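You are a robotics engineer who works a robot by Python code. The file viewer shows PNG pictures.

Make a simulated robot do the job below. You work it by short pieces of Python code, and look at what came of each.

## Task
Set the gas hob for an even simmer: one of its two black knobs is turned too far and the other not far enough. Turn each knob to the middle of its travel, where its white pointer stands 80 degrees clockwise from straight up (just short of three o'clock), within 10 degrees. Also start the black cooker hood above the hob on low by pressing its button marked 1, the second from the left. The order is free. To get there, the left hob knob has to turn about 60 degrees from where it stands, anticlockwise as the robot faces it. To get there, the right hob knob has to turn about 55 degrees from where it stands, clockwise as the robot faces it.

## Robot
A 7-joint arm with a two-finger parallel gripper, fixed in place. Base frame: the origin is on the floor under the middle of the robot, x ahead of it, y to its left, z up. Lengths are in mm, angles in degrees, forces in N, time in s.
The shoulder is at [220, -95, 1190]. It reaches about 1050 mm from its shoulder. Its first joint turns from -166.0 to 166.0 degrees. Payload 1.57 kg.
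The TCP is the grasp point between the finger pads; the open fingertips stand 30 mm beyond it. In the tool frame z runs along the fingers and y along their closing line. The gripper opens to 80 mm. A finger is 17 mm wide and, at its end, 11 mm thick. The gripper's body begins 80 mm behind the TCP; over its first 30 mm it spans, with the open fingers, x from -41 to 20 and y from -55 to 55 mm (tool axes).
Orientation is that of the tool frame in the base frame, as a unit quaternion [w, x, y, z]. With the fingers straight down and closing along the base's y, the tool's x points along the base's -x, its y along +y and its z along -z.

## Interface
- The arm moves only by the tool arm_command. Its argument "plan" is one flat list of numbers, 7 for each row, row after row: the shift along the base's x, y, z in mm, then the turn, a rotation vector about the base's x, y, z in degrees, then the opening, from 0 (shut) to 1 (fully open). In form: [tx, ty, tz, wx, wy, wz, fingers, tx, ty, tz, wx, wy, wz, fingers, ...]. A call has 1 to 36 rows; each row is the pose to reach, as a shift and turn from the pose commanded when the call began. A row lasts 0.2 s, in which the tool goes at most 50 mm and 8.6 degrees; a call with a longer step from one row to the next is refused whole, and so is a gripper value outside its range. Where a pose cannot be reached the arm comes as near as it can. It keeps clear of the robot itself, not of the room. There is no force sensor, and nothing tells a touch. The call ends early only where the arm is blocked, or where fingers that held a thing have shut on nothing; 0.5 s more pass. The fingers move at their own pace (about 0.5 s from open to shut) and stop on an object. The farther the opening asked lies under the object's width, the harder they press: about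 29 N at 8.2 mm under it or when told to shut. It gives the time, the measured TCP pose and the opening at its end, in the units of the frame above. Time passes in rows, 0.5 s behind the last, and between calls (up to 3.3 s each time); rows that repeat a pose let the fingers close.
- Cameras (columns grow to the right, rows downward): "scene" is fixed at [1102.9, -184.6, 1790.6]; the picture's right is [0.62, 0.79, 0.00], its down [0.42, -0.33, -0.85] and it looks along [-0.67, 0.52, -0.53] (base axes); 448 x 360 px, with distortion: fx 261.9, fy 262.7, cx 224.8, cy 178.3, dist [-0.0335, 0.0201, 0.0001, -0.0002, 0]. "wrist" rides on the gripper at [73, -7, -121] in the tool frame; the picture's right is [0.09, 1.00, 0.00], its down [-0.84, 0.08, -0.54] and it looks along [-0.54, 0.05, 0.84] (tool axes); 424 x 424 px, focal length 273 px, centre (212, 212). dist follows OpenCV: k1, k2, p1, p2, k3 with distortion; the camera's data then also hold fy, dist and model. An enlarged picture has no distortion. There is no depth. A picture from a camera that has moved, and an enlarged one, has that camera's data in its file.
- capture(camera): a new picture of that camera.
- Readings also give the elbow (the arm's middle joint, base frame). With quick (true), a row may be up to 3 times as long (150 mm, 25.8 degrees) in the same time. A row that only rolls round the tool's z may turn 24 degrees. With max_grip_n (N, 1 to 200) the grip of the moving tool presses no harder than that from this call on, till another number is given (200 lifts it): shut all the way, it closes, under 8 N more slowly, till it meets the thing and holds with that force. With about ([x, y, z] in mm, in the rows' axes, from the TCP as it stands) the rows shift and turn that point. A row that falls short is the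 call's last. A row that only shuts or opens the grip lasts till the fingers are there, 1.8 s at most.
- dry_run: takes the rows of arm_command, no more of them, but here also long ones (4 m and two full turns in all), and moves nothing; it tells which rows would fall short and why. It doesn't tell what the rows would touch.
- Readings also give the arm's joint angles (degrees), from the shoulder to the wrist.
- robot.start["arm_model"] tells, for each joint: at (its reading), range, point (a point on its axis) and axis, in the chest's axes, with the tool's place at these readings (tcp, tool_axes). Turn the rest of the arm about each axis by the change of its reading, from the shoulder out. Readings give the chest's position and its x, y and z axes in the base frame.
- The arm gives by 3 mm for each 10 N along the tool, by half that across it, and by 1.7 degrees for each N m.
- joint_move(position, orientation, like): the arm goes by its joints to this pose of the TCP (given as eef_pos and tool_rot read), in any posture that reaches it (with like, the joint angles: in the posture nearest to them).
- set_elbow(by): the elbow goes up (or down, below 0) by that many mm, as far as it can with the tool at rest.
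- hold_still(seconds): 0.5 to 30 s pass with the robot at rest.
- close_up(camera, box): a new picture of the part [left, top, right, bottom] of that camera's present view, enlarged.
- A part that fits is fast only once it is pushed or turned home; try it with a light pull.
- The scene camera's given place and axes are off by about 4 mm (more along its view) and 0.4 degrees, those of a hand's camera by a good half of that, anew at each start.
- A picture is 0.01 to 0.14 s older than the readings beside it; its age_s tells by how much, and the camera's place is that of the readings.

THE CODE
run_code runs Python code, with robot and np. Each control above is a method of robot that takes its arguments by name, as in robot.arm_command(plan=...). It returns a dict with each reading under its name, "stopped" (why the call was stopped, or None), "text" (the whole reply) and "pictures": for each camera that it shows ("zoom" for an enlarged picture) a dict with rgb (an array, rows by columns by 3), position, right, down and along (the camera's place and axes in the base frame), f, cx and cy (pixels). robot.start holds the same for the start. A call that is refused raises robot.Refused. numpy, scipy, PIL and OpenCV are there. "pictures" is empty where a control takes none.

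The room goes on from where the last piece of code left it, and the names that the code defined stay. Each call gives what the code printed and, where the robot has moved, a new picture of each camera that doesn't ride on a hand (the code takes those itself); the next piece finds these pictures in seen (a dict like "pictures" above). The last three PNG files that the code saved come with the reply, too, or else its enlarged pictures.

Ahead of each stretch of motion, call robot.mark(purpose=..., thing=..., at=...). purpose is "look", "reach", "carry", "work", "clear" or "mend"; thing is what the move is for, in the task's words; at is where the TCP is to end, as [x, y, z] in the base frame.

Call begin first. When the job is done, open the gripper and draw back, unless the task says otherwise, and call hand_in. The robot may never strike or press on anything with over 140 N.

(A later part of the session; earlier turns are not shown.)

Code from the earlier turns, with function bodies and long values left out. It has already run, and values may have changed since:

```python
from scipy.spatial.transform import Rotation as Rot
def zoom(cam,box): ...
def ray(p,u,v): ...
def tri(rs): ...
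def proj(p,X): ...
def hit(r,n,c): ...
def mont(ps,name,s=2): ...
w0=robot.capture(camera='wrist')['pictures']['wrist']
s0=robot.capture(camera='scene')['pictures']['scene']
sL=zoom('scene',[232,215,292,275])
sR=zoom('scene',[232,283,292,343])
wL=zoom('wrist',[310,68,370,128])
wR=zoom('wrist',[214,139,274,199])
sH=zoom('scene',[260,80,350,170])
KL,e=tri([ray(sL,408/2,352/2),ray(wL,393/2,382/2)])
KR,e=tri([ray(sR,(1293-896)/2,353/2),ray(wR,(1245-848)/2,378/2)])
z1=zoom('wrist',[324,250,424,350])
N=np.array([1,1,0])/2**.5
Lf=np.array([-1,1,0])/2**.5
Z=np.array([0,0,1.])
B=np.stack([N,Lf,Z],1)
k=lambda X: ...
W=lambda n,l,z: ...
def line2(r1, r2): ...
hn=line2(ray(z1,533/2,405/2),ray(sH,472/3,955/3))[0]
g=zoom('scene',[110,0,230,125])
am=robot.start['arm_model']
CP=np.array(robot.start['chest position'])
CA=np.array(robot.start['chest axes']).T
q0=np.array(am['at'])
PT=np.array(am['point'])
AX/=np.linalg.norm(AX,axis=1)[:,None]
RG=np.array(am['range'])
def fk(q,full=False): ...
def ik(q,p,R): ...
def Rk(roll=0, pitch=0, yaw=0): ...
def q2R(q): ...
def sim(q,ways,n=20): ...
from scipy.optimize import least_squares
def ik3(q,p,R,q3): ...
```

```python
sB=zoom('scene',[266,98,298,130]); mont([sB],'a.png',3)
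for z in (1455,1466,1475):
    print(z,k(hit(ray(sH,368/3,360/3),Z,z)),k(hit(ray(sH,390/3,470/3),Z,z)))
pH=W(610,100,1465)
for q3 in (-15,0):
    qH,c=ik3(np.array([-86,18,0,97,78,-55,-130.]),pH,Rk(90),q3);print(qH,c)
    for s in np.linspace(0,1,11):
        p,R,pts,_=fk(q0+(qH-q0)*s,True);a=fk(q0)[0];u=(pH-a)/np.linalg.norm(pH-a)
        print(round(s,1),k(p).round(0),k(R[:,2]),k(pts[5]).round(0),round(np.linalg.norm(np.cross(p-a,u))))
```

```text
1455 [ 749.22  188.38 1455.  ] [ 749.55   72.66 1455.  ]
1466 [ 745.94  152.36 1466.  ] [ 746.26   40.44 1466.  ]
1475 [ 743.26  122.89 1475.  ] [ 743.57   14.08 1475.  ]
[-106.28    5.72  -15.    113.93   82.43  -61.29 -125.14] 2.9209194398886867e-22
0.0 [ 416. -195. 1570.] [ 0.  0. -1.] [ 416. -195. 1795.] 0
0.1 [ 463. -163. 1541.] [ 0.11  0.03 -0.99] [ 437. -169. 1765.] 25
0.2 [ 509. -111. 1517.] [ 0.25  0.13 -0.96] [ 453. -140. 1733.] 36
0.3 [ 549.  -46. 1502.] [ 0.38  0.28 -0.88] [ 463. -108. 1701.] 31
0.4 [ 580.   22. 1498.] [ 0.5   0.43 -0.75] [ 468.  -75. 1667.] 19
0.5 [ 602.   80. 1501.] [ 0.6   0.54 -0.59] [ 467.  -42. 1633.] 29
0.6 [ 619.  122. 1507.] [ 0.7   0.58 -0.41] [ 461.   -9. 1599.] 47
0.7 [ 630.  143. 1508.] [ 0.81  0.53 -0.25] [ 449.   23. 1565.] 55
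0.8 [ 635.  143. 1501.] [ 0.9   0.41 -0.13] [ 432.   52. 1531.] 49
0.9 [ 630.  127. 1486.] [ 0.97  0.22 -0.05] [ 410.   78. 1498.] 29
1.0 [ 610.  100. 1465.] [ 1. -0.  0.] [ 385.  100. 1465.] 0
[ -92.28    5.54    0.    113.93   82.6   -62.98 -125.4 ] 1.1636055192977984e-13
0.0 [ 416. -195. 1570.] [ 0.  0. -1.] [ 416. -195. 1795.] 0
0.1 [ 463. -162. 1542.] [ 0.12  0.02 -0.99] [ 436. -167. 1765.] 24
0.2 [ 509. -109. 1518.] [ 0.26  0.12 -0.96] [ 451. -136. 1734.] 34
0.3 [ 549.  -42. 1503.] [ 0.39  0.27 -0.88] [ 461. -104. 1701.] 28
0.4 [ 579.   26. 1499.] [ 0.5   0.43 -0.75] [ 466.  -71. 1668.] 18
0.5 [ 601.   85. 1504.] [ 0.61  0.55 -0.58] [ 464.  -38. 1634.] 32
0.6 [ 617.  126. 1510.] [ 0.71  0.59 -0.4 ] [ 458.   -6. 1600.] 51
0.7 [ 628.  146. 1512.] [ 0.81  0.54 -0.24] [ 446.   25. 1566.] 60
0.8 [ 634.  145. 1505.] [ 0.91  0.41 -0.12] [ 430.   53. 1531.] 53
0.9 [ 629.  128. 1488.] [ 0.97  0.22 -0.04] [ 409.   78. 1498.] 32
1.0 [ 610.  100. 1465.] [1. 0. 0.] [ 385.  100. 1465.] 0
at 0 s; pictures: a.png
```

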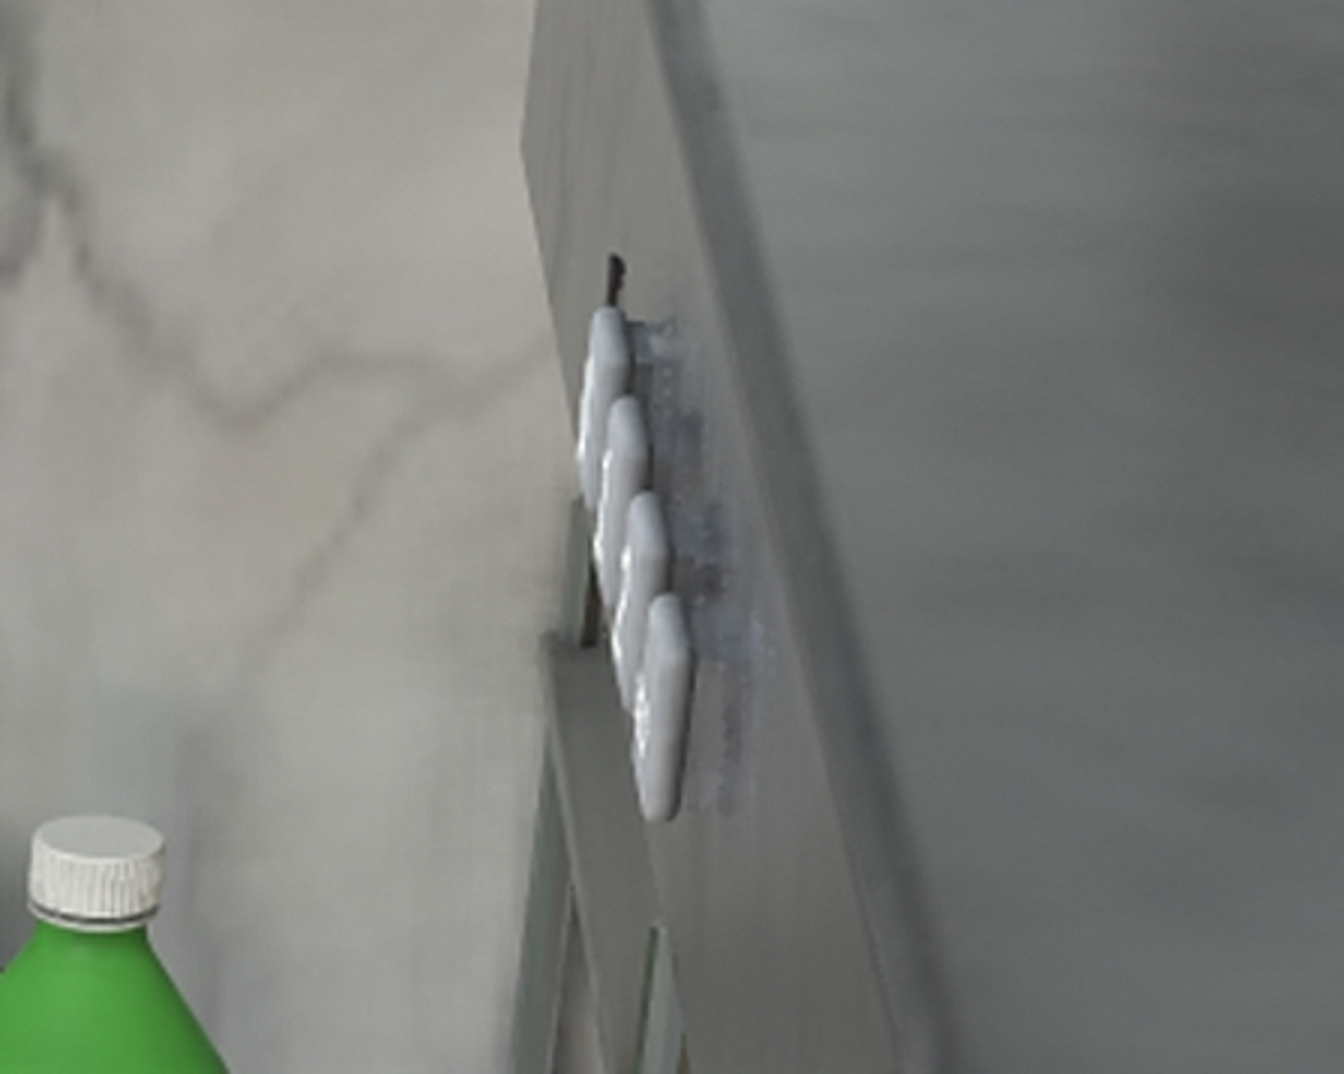

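```python
def R2q(R):
    x,y,z,w=Rot.from_matrix(R).as_quat();return [float(w),float(x),float(y),float(z)]
pH=W(610,105,1466)
qH,c=ik3(np.array([-86,18,0,97,78,-55,-130.]),pH,Rk(90),-5)
robot.mark(purpose='reach',thing='cooker hood button marked 1',at=pH.tolist())
r=robot.joint_move(position=pH.tolist(),orientation=R2q(Rk(90)),like=qH.tolist());print(r['text'])
cmdP,cmdR=pH.copy(),Rk(90)
w1=robot.capture(camera='wrist')['pictures']['wrist'];mont([w1],'a.png',2.5)
```

```text
time: 5.5
eef_pos: [357.5, 507.0, 1463.6]
tool_rot: [0.654, -0.653, 0.271, -0.269]
finger_gap: 79.8
joint angles: [-92.8, 6.0, 0.0, 113.2, 83.4, -63.3, -125.7]
elbow: [216.1, -7.1, 1617.4]
chest position: [220.3, 0.6, 1189.5]
chest axes: [[1.0, 0.0, -0.0006], [0.0, 1.0, -0.0002], [0.0006, 0.0002, 1.0]]
at 6 s; pictures: scene, a.png
```

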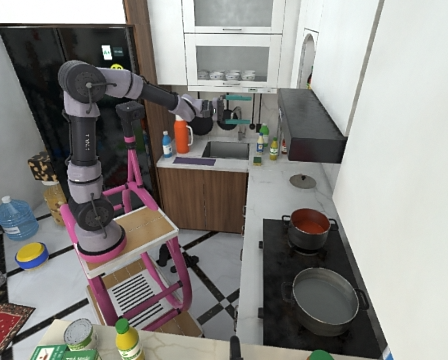

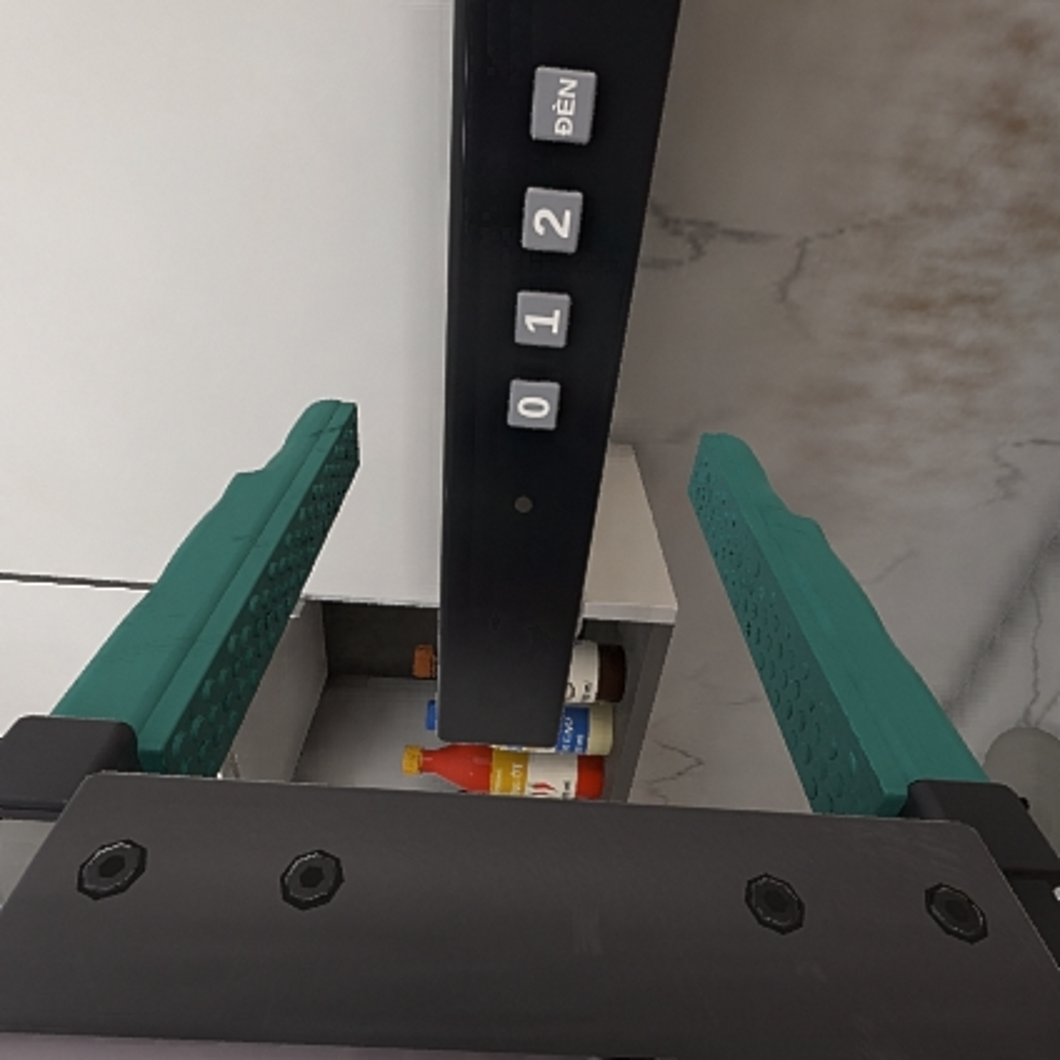

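```python
r1=r
w1z=zoom('wrist',[170,70,270,170]); sF=zoom('scene',[225,80,295,140])
w1f=zoom('wrist',[110,120,310,260])
mont([w1z],'a.png',2.5);mont([sF],'b.png',3);mont([w1f],'c.png',3)
for nm,wp,sp in (('0',(534,405),(590,415)),('1',(542,319),(606,508)),('2',(552,221),(623,605)),('L',(564,106),(643,712)),('led',(523,505),(614,285))):
    X,e=tri([ray(w1,wp[0]/2.5,wp[1]/2.5),ray(sB,sp[0]/3,sp[1]/3)]);print(nm,k(X),e)
P=np.array(r['eef_pos']);R=q2R(r['tool_rot']);print(k(P))
for y in (-40,40):
    for x in (-8.5,8.5):
        T=P+R@[x,y,30];print(x,y,proj(sF,T)*3,proj(w1f,T)*3)
```

```text
0 [ 744.36  137.71 1464.71] [3.459290699290828, 3.4592906992903365]
1 [ 744.15  103.53 1464.63] [3.2062933121905126, 3.206293312190982]
2 [ 744.     69.95 1464.37] [3.0949956533466523, 3.094995653346606]
L [ 744.11   36.23 1463.86] [2.821963654459178, 2.821963654458877]
led [ 750.25  187.84 1465.34] [3.8318244871564953, 3.8318244871570206]
[ 611.29  105.71 1463.6 ]
-8.5 -40 [566.35 399.95] [256.62 616.17]
8.5 -40 [564.53 422.39] [251.04 453.43]
-8.5 40 [545.46 752.74] [1060.05  680.73]
8.5 40 [543.43 779.1 ] [1099.23  525.53]
at 6 s; pictures: a.png, b.png, c.png
```

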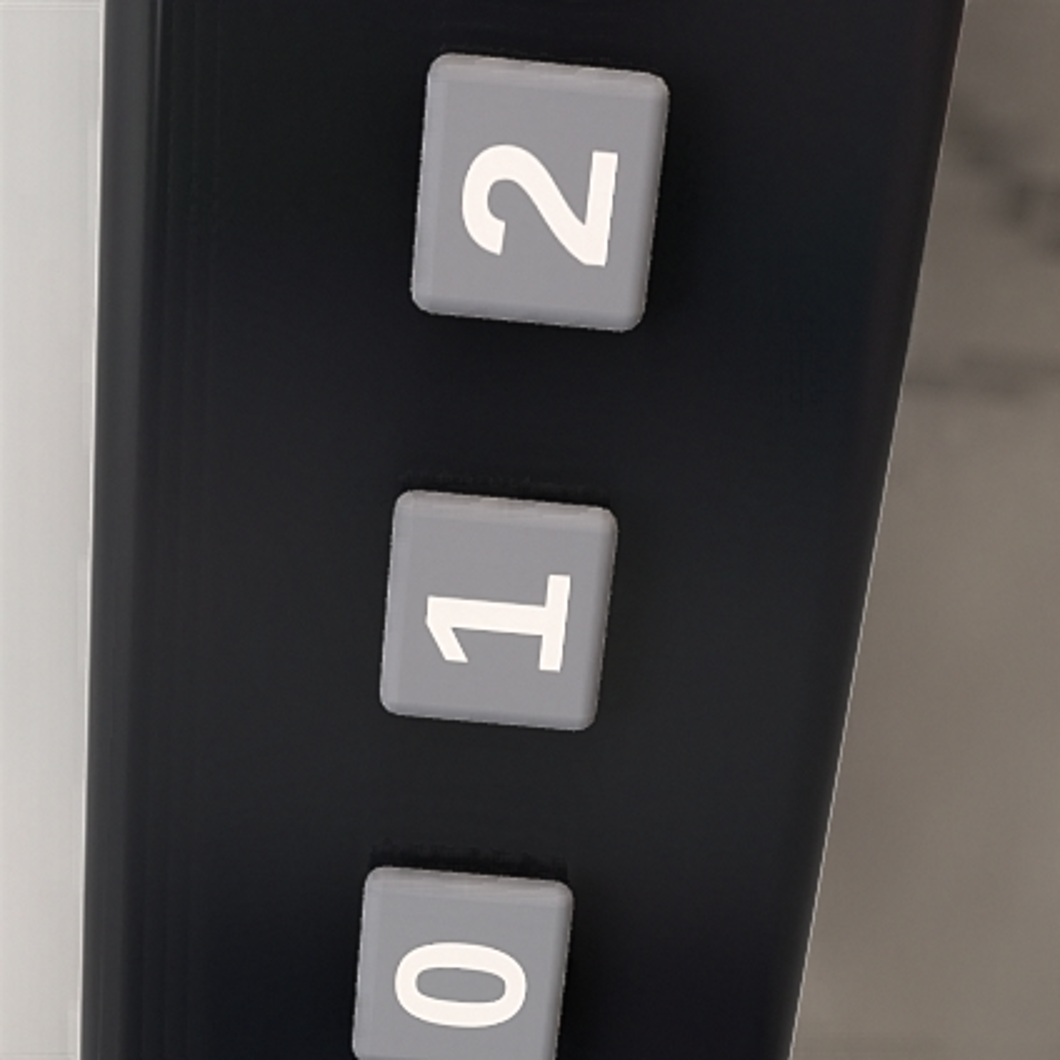

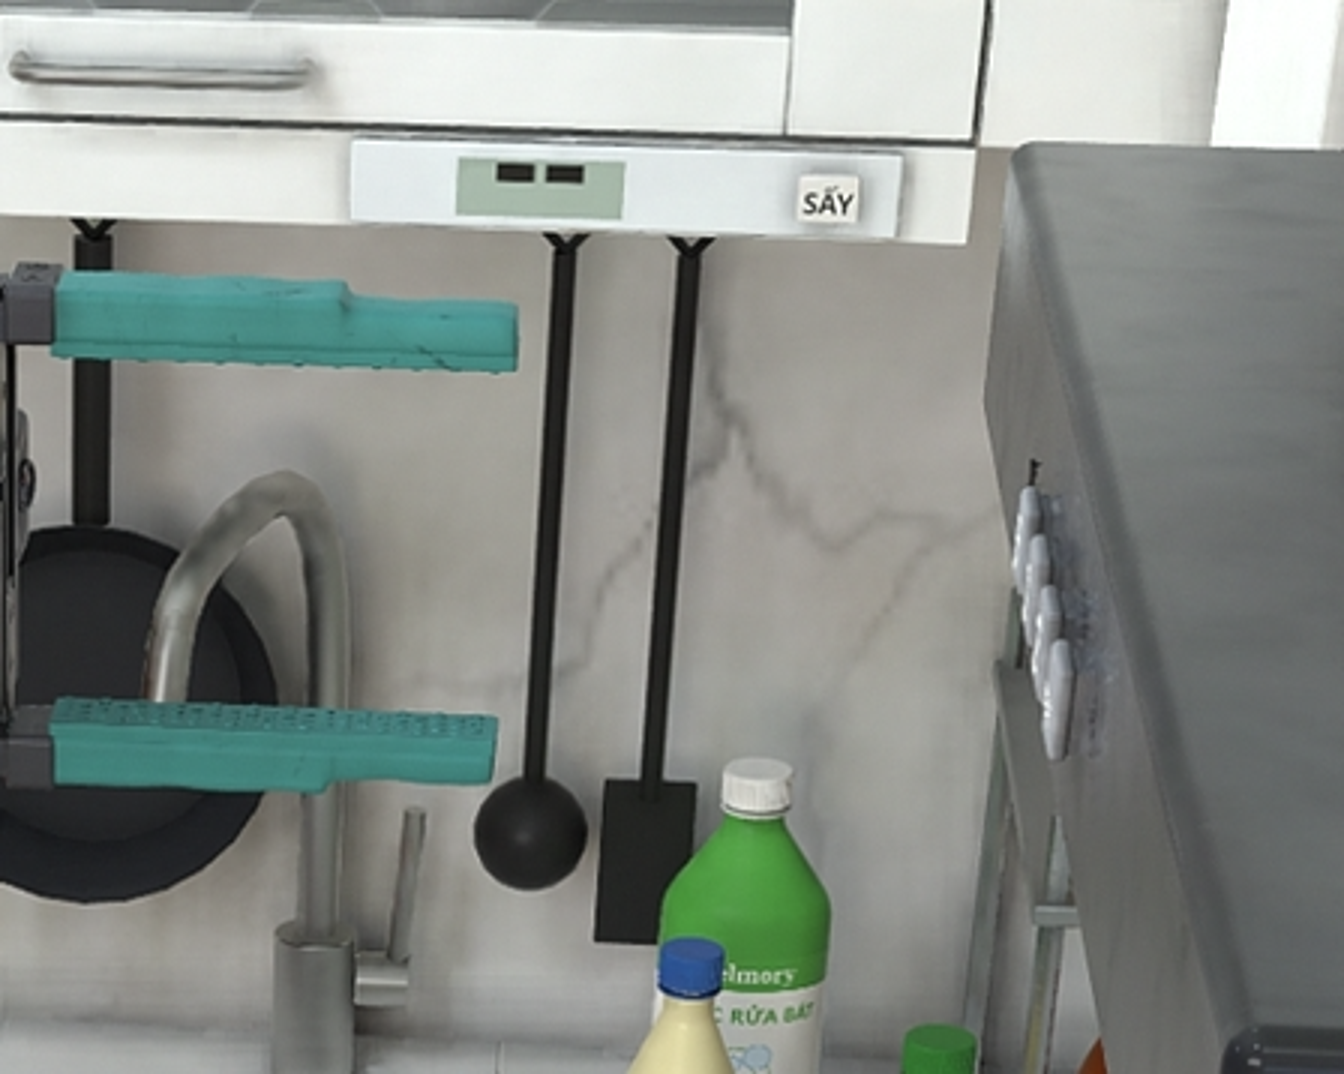

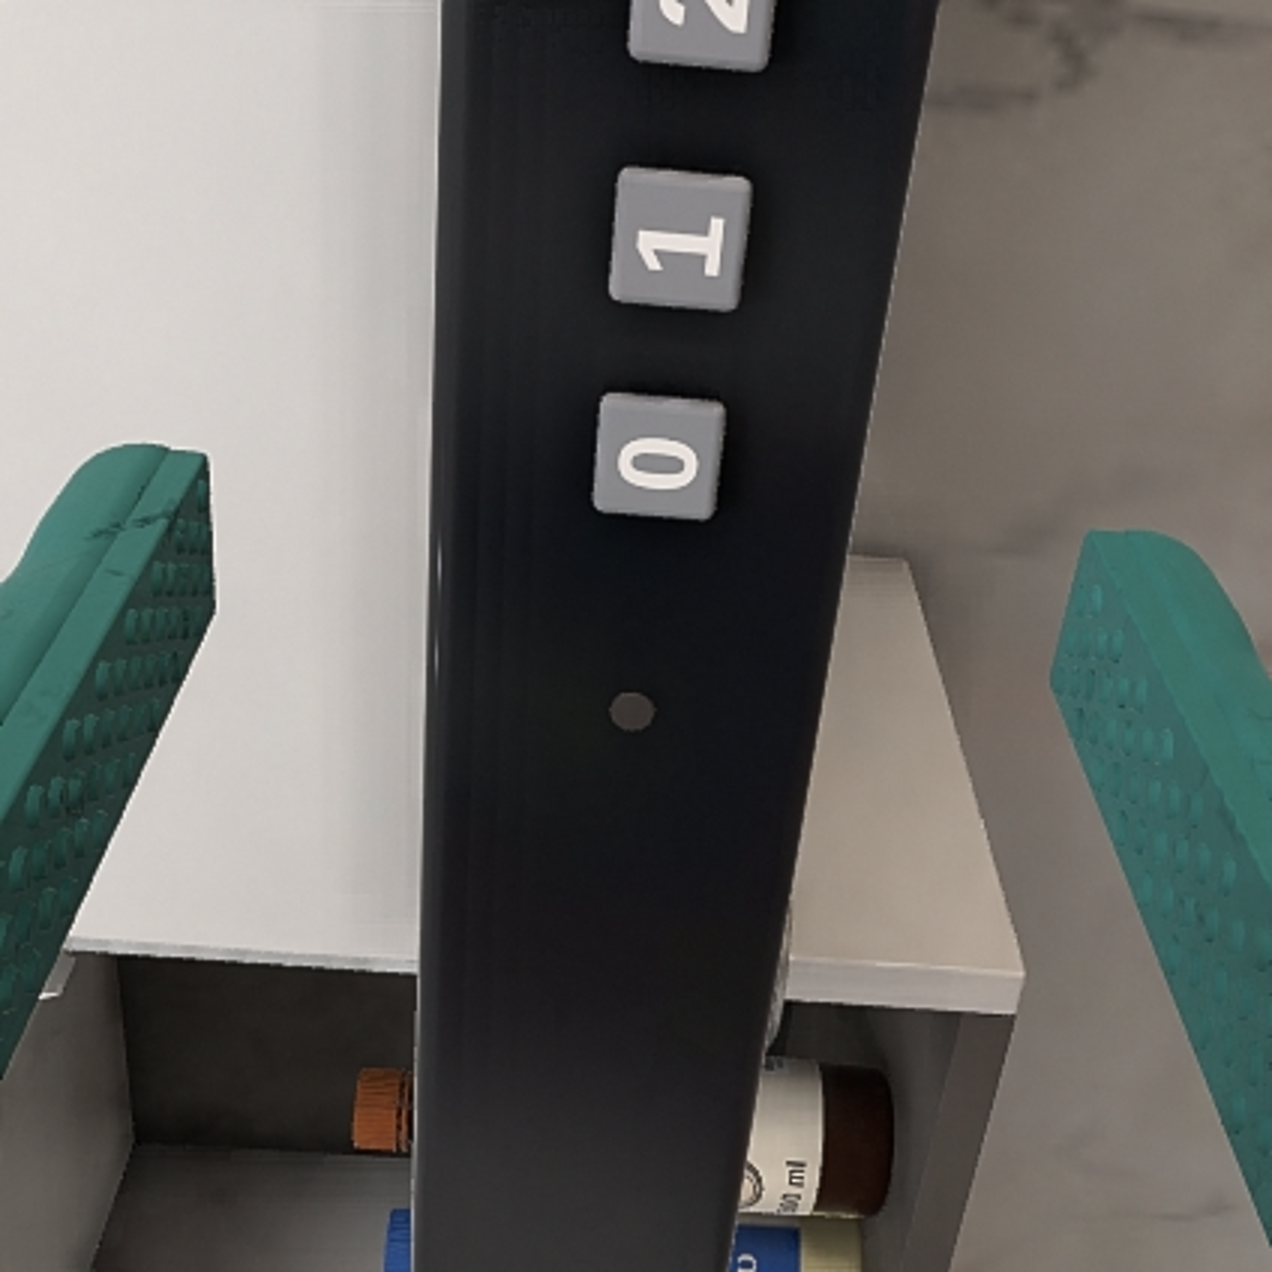

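```python
def rows_of(poses):
    return [float(v) for p,R,g in poses for v in np.r_[p-cmdP,np.degrees(Rot.from_matrix(R@cmdR.T).as_rotvec()),g]]
def run(poses,**kw):
    global cmdP,cmdR,last
    r=robot.arm_command(plan=rows_of(poses),**kw);last=r
    cmdP,cmdR=poses[-1][0].copy(),poses[-1][1].copy()
    print(r['text']);print('stopped',r['stopped'],'k',k(r['eef_pos']),'cmd',k(cmdP),'rot err',k(np.degrees(Rot.from_matrix(q2R(r['tool_rot'])@cmdR.T).as_rotvec())))
    return r
ease=lambda n:(1-np.cos(np.linspace(0,np.pi,n+1)[1:]))/2
def seg(p0,R0,p1,R1,g,n):
    w=Rot.from_matrix(R1@R0.T).as_rotvec()
    return [(p0+(p1-p0)*s,Rot.from_rotvec(w*s).as_matrix()@R0,g) for s in ease(n)]
print(k(hit(ray(w1z,498/2.5,619/2.5),N,754.5)))
t=W(709,106,1464)
robot.mark(purpose='reach',thing='cooker hood button marked 1',at=t.tolist())
r2=run(seg(cmdP,cmdR,t,cmdR,0,7))
w2=robot.capture(camera='wrist')['pictures']['wrist']; w2z=zoom('wrist',[150,110,280,240]); s2=zoom('scene',[258,92,298,124])
mont([w2,w2z],'a.png',2);mont([s2],'b.png',3)
```

```text
[ 754.5   106.1  1460.91]
time: 7.4
eef_pos: [425.9, 575.9, 1463.3]
tool_rot: [0.653, -0.653, 0.272, -0.269]
finger_gap: 0.1
joint angles: [-89.3, 14.9, -5.3, 101.4, 76.5, -52.9, -127.5]
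elbow: [223.8, 55.3, 1598.9]
joints allow a turn about the tool's z of: [300.0, -40.0]
chest position: [220.4, 0.9, 1189.5]
chest axes: [[1.0, 0.0, -0.0006], [0.0, 1.0, -0.0004], [0.0006, 0.0004, 1.0]]
stopped None k [ 708.38  106.07 1463.3 ] cmd [ 709.  106. 1464.] rot err [ 0.22  0.09 -0.  ]
at 7 s; pictures: scene, a.png, b.png
```

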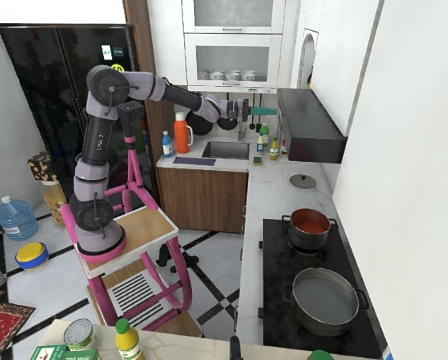

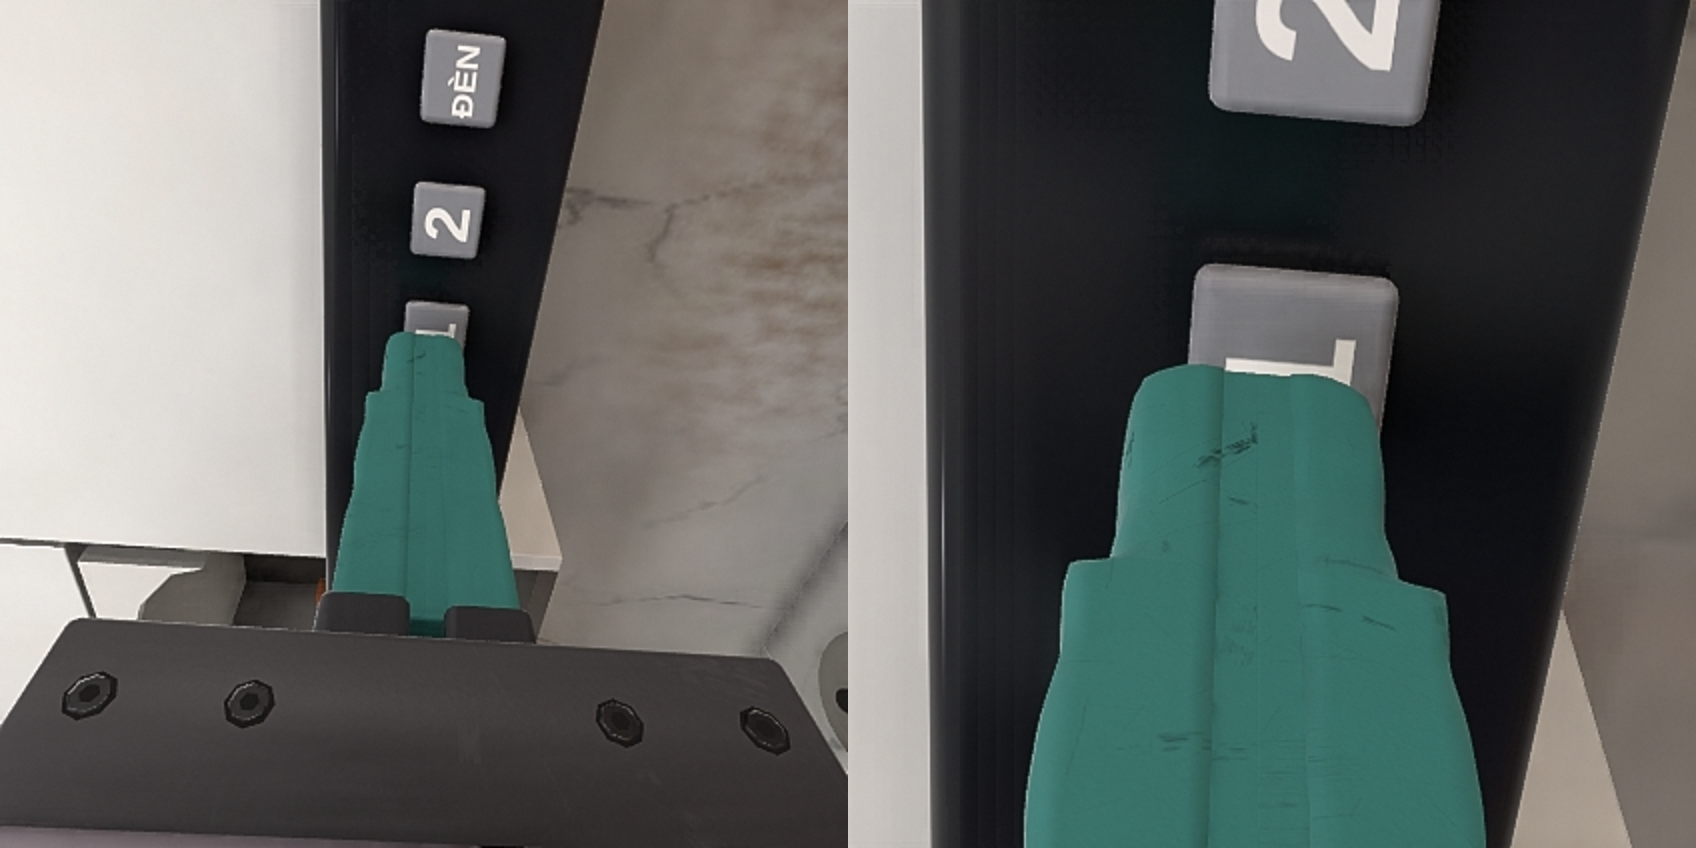

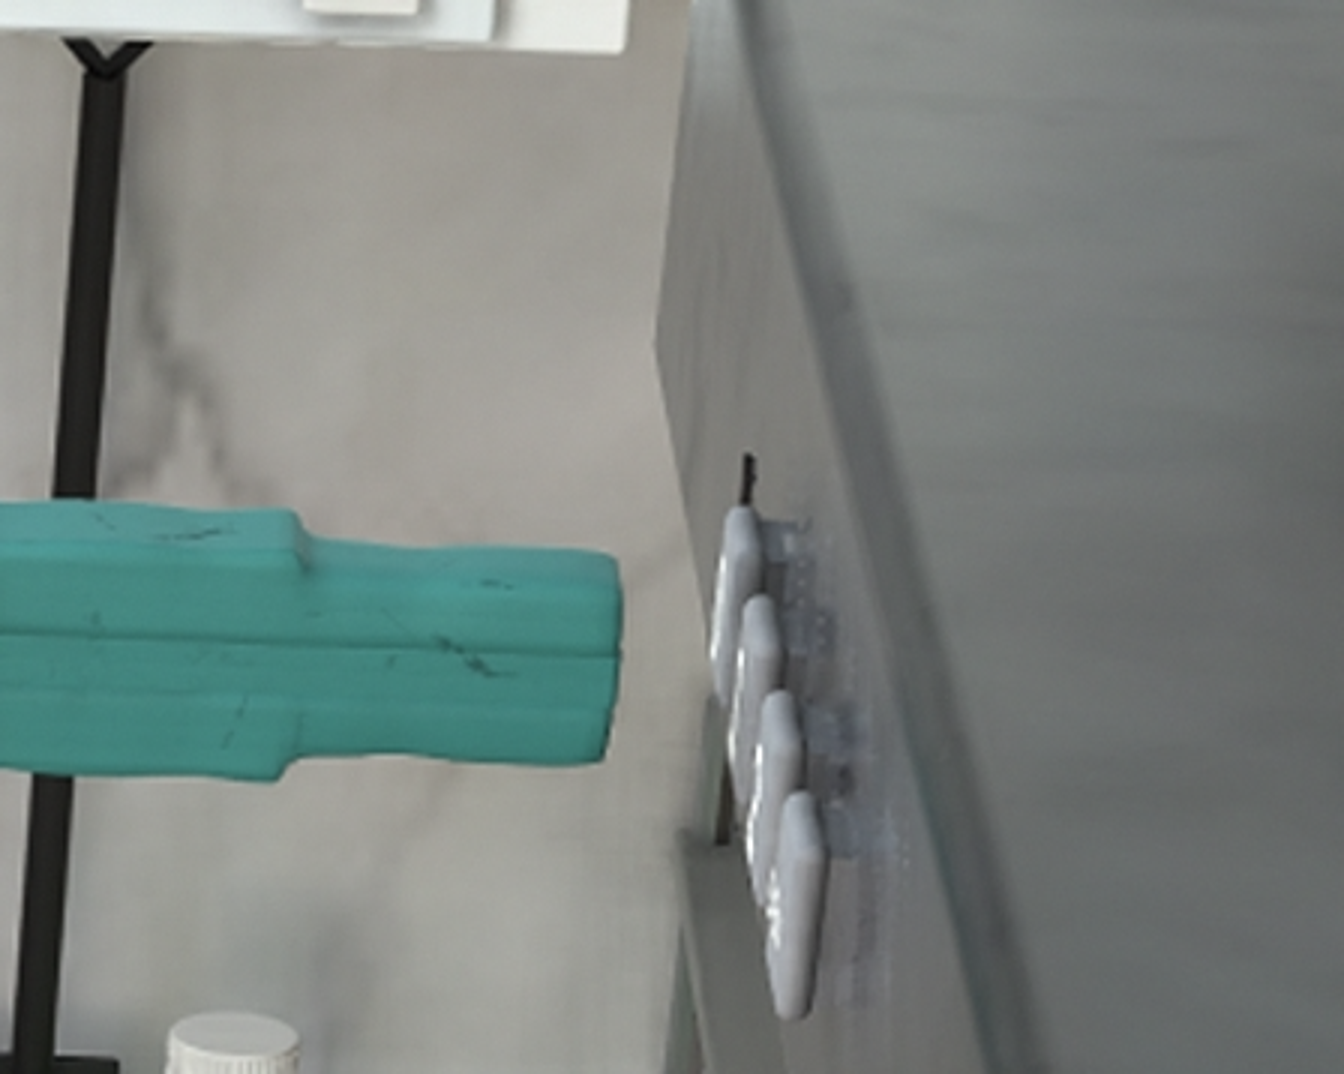

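```python
a=k(hit(ray(s2,618/3,650/3),Lf,106));b=k(hit(ray(s2,737/3,700/3),Lf,106));c=k(hit(ray(s2,784/3,650/3),Lf,96));print(a,b,b-a,c)
for w1p,w2p in (((552,221),(448,221)),((564,106),(463,80))):
    X,e=tri([ray(w1,w1p[0]/2.5,w1p[1]/2.5),ray(w2,w2p[0]/2,w2p[1]/2)]);print(k(X),e)
print('tip edge',k(hit(ray(w2z,(1260-848)/2,373/2),N,738.4)))
print('button right edge',k(hit(ray(w2z,(1297-848)/2,275/2),N,755)), 'btn2',k(hit(ray(w2,224,110.5),N,753)),'L',k(hit(ray(w2,231.5,40),N,753)))
print('size',k(hit(ray(w2z,(1192-848)/2,300/2),N,755))-k(hit(ray(w2z,(1396-848)/2,318/2),N,755)))
```

```text
[ 729.5   106.   1473.45] [ 743.76  106.   1468.06] [14.26 -0.   -5.39] [ 747.5    96.   1477.29]
[ 745.2    69.15 1461.38] [0.0068075911329788606, 0.006807591132999978]
[ 766.69   35.78 1460.12] [0.17697172677180428, 0.17697172677161696]
tip edge [ 738.4   100.52 1464.6 ]
button right edge [ 755.     97.05 1461.15] btn2 [ 753.     70.83 1460.86] L [ 753.     35.88 1460.93]
size [-0.   -0.1  20.41]
at 7 s; pictures: none, as the robot has not moved
```

```python
t=W(729.5,104,1460)
robot.mark(purpose='work',thing='cooker hood button marked 1',at=t.tolist())
R9=Rk(90)
r3=run([(W(713,105,1462),R9,0),(W(719,104,1460),R9,0),(W(724,104,1460),R9,0),(W(727.5,104,1460),R9,0),(t,R9,0)])
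w3=robot.capture(camera='wrist')['pictures']['wrist']; w3z=zoom('wrist',[150,110,280,240]); s3=zoom('scene',[258,92,298,124])
mont([w3,w3z],'a.png',2);mont([s3],'b.png',3)
```

```text
time: 8.5
eef_pos: [439.3, 586.3, 1459.7]
tool_rot: [-0.653, 0.654, -0.273, 0.269]
finger_gap: 0.1
joint angles: [-88.0, 16.7, -5.6, 99.7, 74.9, -51.3, -126.9]
elbow: [233.5, 71.3, 1594.6]
joints allow a turn about the tool's z of: [300.0, -40.0]
chest position: [220.0, 0.2, 1189.5]
chest axes: [[1.0, 0.0, -0.0004], [0.0, 1.0, 0.0001], [0.0004, -0.0001, 1.0]]
stopped None k [ 725.21  103.94 1459.7 ] cmd [ 729.5  104.  1460. ] rot err [ 0.27  0.2  -0.05]
at 9 s; pictures: scene, a.png, b.png
```

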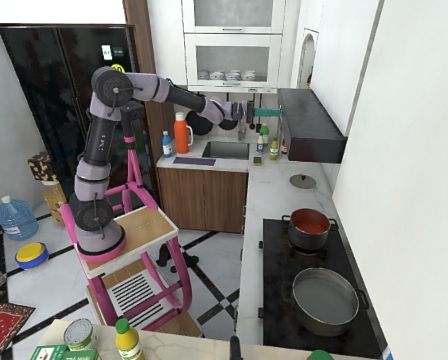

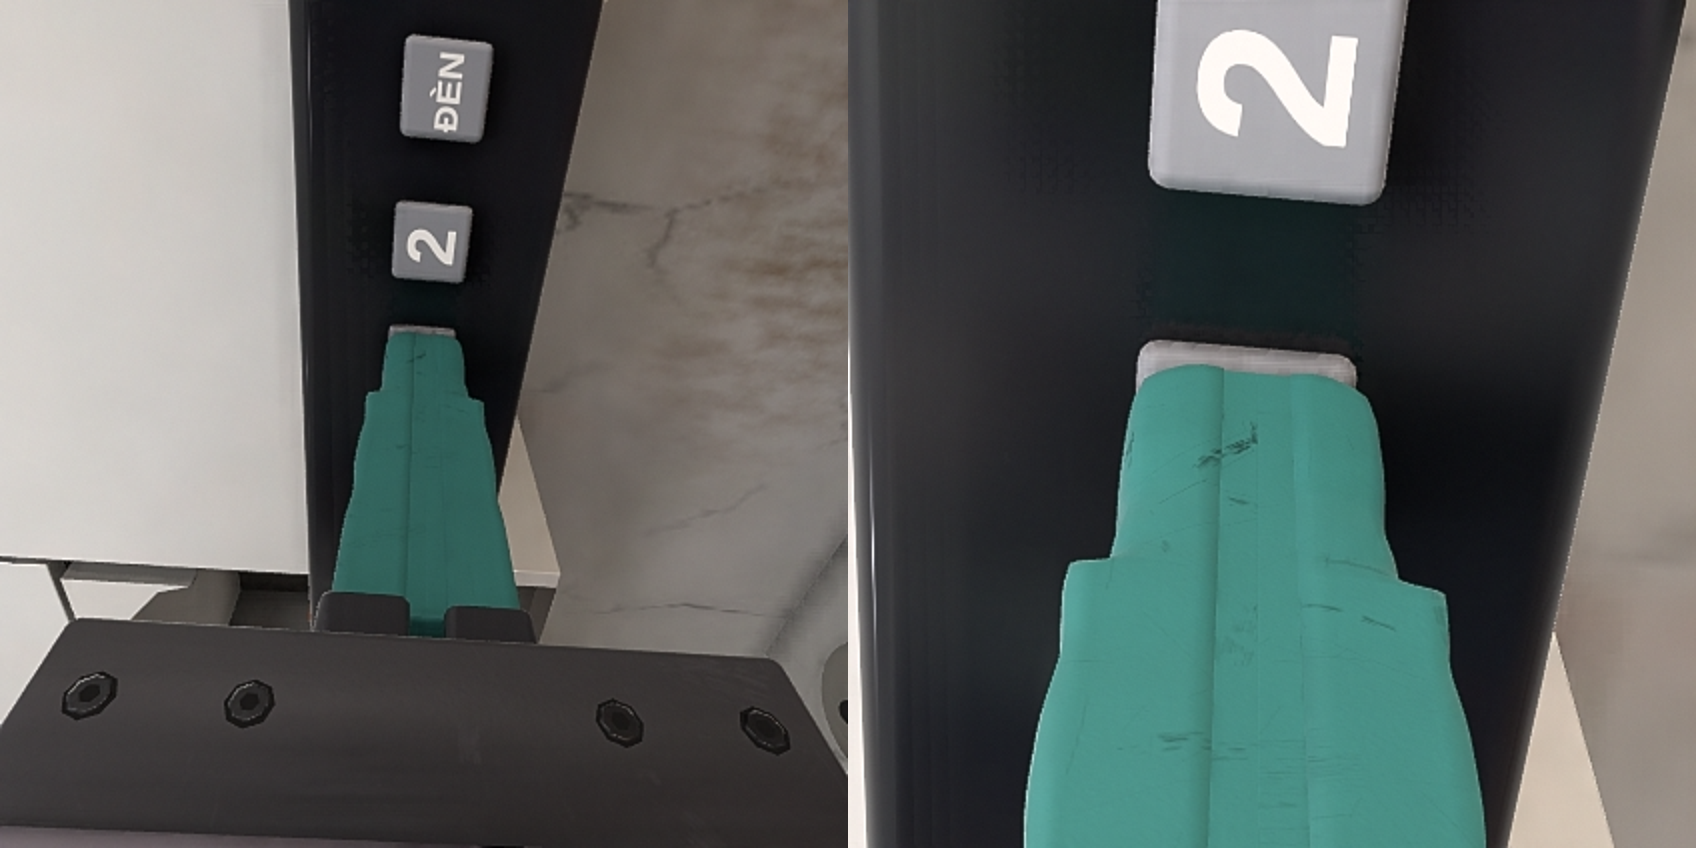

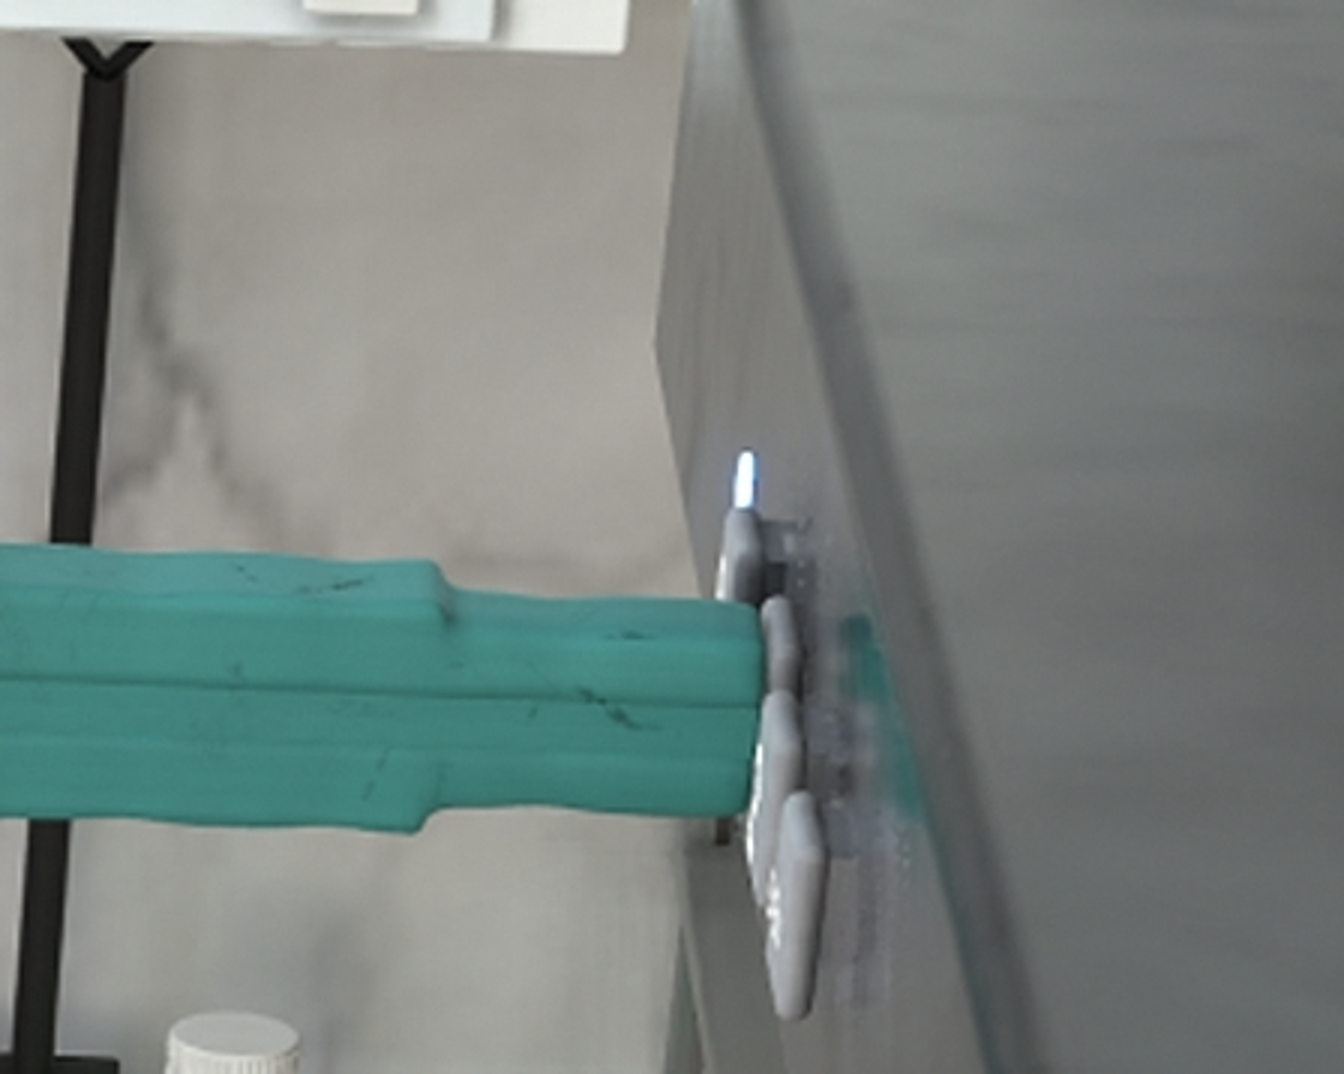

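```python
def corr(p,x):
    C=np.stack([p['right'],p['down'],p['along']],1);C2=C@Rot.from_rotvec(np.radians(x[3:])).as_matrix()
    q=dict(p);q['position']=p['position']+C@x[:3];q['right'],q['down'],q['along']=C2.T;return q
def tp(r,v): return np.array(r['eef_pos'])+q2R(r['tool_rot'])@np.array(v,float)
known=[('s',sF,(517/3,372/3),tp(r1,[7,-40,30])),('s',sF,(498/3,727/3),tp(r1,[0,40,30])),
 ('s',s2,(618/3,657/3),tp(r2,[0,0,30])),('s',s3,(758/3,708/3),tp(r3,[0,0,30])),
 ('s',g,(553/3,1015/3),tp(robot.start,[0,-45,30])),('s',g,(800/3,960/3),tp(robot.start,[0,45,30])),
 ('w',w2z,((1260-848)/2,373/2),tp(r2,[7.5,0,30])),('w',w1f,((207+1087)/6,(456+532)/6),tp(r1,[7.5,0,30])),('w',w1f,((216+1051)/6,(607+680)/6),tp(r1,[-7.5,0,30]))]
pairs=dict(KL=[('s',sL,(408/2,352/2)),('w',wL,(393/2,382/2))],KR=[('s',sR,((1293-896)/2,353/2)),('w',wR,((1245-848)/2,378/2))],
 crack=[('s',sR,((1055-896)/2,420/2)),('w',wR,((1008-848)/2,117/2))],
 corner=[('s',sL,(456/2,40/2)),('w',w0,(796/2,129/2))],
 b2=[('s',sB,(623/3,605/3)),('w',w1,(552/2.5,221/2.5)),('w',w2,(224,110.5))],
 b0=[('s',sB,(590/3,415/3)),('w',w1,(534/2.5,405/2.5))],
 bar=[('s',s0,(166/3,958/3)),('w',w0,(10,18.5))],cap=[('s',s0,(367/3,970/3)),('w',w0,(69,170.5))],can=[('s',s0,(237/3,995/3)),('w',w0,(32.5,95))])
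def rr(x,c,p,uv): return ray(corr(p,x[:6] if c=='s' else x[6:]),*uv)
def res(x):
    o=list(x/np.array([4,4,6,.4,.4,.4,2.5,2.5,2.5,.25,.25,.25]))
    for c,p,uv,X in known:
        a,d=rr(x,c,p,uv);o+=list(np.cross(X-a,d)/(1.5 if c=='s' else .7))
    Xs={}
    for nm,l in pairs.items():
        rs=[rr(x,*e) for e in l];X,_=tri(rs);Xs[nm]=k(X)
        for a,d in rs:o+=list(np.cross(X-a,d)/(3 if nm in('bar','cap','can','corner') else 1))
    o+=[(Xs['KL'][2]-Xs['KR'][2])/1.5,(Xs['b2'][0]-752.7)/1]
    res.X=Xs;return np.array(o)
s=least_squares(res,np.zeros(12));cal=s.x;res(cal);print(cal,s.cost)
for a,b in res.X.items():print(a,b)
cs=lambda p:corr(p,cal[:6]);cw=lambda p:corr(p,cal[6:])
print('counter edge',line2(ray(cw(wR),(1008-848)/2,117/2),ray(cs(sR),(1055-896)/2,420/2)))
print('hob edge',line2(ray(cw(wR),0,820/2),ray(cs(sR),(1358-896)/2,700/2)))
```

```text
[ 4.58  0.93 10.16 -0.3   0.35 -0.01  2.78 -0.46  2.29  0.13 -0.13 -0.06] 11.58872705956899
KL [719.77  51.02 797.34]
KR [ 718.79 -309.82  798.49]
crack [ 641.   -320.4   760.82]
corner [736.9  203.8  840.18]
b2 [ 753.16   70.4  1458.92]
b0 [ 753.77  139.51 1459.01]
bar [  32.62 -485.28  915.04]
cap [ 349.53 -566.8  1108.89]
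can [ 179.35 -549.02  993.91]
counter edge [641.23 759.15]
hob edge [735.13 839.48]
at 9 s; pictures: none, as the robot has not moved
```

```python
from scipy.special import comb
def bez(pts,r0,r1,g,n,rs=(0,1)):
    pts=np.array(pts,float);m=len(pts)-1;t=np.linspace(0,1,400)
    C=sum(comb(m,i)*((1-t)**(m-i)*t**i)[:,None]*pts[i] for i in range(m+1))
    L=np.r_[0,np.cumsum(np.linalg.norm(np.diff(C,axis=0),axis=1))]
    v=np.minimum(1,np.minimum(np.arange(n)+.7,n-np.arange(n)-.4)/3.5);S=np.cumsum(v)/v.sum()
    print('len',L[-1],'max step',L[-1]*v.max()/v.sum())
    return [(W(*[np.interp(s*L[-1],L,C[:,j]) for j in range(3)]),Rk(r0+(r1-r0)*np.clip((s-rs[0])/(rs[1]-rs[0]),0,1)),g) for s in S]
t=W(680,104,1456)
robot.mark(purpose='clear',thing='cooker hood button marked 1',at=t.tolist())
run([(W(722,104,1460),R9,0),(W(708,104,1460),R9,0),(W(691,104,1459),R9,.68),(t,R9,.68)])
w4=robot.capture(camera='wrist')['pictures']['wrist'];mont([w4],'a.png',2)
path=bez([k(cmdP),(610,100,1400),(600,55,900),(610,51,825),(655,51,810)],90,35,.68,18,(0,.9))
print(robot.dry_run(plan=rows_of(path+[(W(705,51,798),Rk(35),.68),(W(705,51,798),Rk(-25),.68),(W(640,51,810),Rk(-25),.68),(W(640,-310,810),Rk(-22),.68),(W(705,-310,798),Rk(-22),.68),(W(705,-310,798),Rk(33),.68)])))
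for nm,a,b in (('h1',((1040-896)/2,410/2),(540/2,172/2)),('h2',((1025-896)/2,570/2),(513/2,196/2))):
    X,e=tri([ray(cs(sR),*a),ray(cw(w0),*b)]);print(nm,k(X),e)
sim(np.array(last['joint angles']),[(p,R) for p,R,_ in path[2::3]],3)
```

```text
time: 9.8
eef_pos: [407.5, 555.0, 1455.8]
tool_rot: [0.653, -0.653, 0.272, -0.269]
finger_gap: 54.7
joint angles: [-90.5, 12.5, -4.3, 106.2, 77.0, -56.3, -124.9]
elbow: [219.7, 38.6, 1606.5]
joints allow a turn about the tool's z of: [290.0, -40.0]
chest position: [220.4, 0.9, 1189.5]
chest axes: [[1.0, 0.0, -0.0006], [0.0, 1.0, -0.0004], [0.0006, 0.0004, 1.0]]
stopped None k [ 680.59  104.3  1455.8 ] cmd [ 680.  104. 1456.] rot err [ 0.22  0.09 -0.  ]
len 670.8913000431781 max step 45.2431512553203
{'stopped': None, 'text': "would fall short: row 22, 23, 24 (row 22: the arm would meet the robot's body; short by 255.0 mm and 2.0 degrees; another posture of the arm reaches the last pose)", 'would fall short': "row 22, 23, 24 (row 22: the arm would meet the robot's body; short by 255.0 mm and 2.0 degrees; another posture of the arm reaches the last pose)", 'pictures': {}}
h1 [647.77 -76.03 358.39] [21.145305441595124, 21.145305441595113]
h2 [ 648.2  -151.65  362.46] [22.71473956719803, 22.714739567198123]
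turn 6 q [ -92.   13.   -4.  115.   74.  -64. -119.] elbow [ 185. -122. 1604.] margin 32.0
turn 12 q [ -94.   23.   -5.  126.   72.  -79. -107.] elbow [ 228.  -67. 1574.] margin 21.0
turn 12 q [-96.  40.  -8. 129.  74. -94. -97.] elbow [ 287.   15. 1498.] margin 18.0
turn 12 q [ -98.   59.  -10.  124.   80. -103.  -93.] elbow [ 332.   89. 1377.] margin 19.0
turn 12 q [ -98.   78.  -11.  111.   83. -106.  -97.] elbow [ 358.  118. 1240.] margin 27.0
turn 0 q [ -94.   85.  -11.  102.   80. -104. -100.] elbow [ 378.  105. 1190.] margin 33.0
at 10 s; pictures: scene, a.png
```

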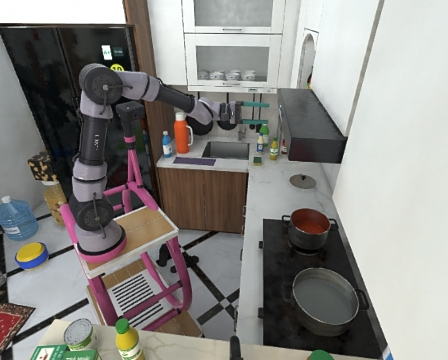

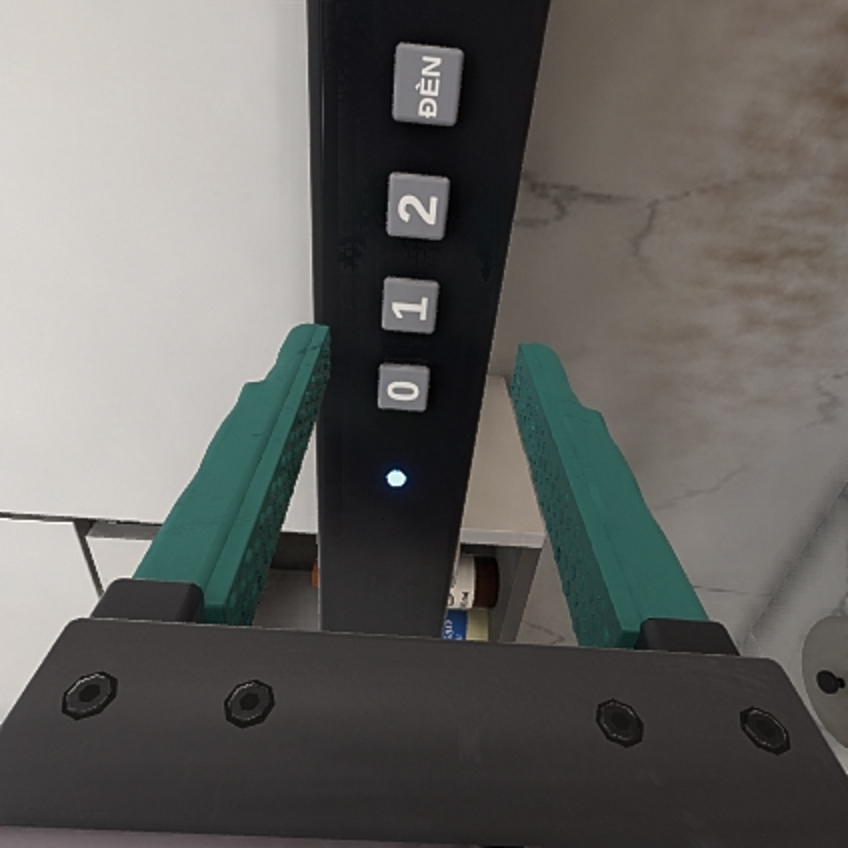

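```python
base=path+[(W(705,51,798),Rk(35),.68),(W(705,51,798),Rk(-25),.68),(W(678,51,800),Rk(-25),.68)]
end=[(W(670,-310,805),Rk(-22),.68),(W(705,-310,798),Rk(-22),.68),(W(705,-310,798),Rk(33),.68),(W(660,-310,805),Rk(33),.68)]
for n,z,pit in ((678,810,0),(680,830,15),(680,850,25),(680,870,35)):
    mid=[(W(n,10,z-10),Rk(-24,pit*.6),.68),(W(n,-80,z),Rk(-24,pit),.68),(W(n,-180,z),Rk(-23,pit),.68),(W(n-5,-270,z-10),Rk(-22,pit*.6),.68)]
    print(n,z,pit,robot.dry_run(plan=rows_of(base+mid+end))['text'])
for nm,a,b in (('cart top corner',(535/3,688/3),(466/2,38/2)),):
    X,e=tri([ray(cs(s0),*a),ray(cw(w0),*b)]);print(nm,X,k(X),e)
mont([zoom('scene',[60,180,260,360])],'a.png',3)
```

```text
678 810 0 every row is in reach
680 830 15 every row is in reach
680 850 25 every row is in reach
680 870 35 every row is in reach
cart top corner [324.2  189.56 998.83] [363.28 -95.21 998.83] [1.7800038929978534, 1.7800038929976691]
at 10 s; pictures: scene, a.png
```

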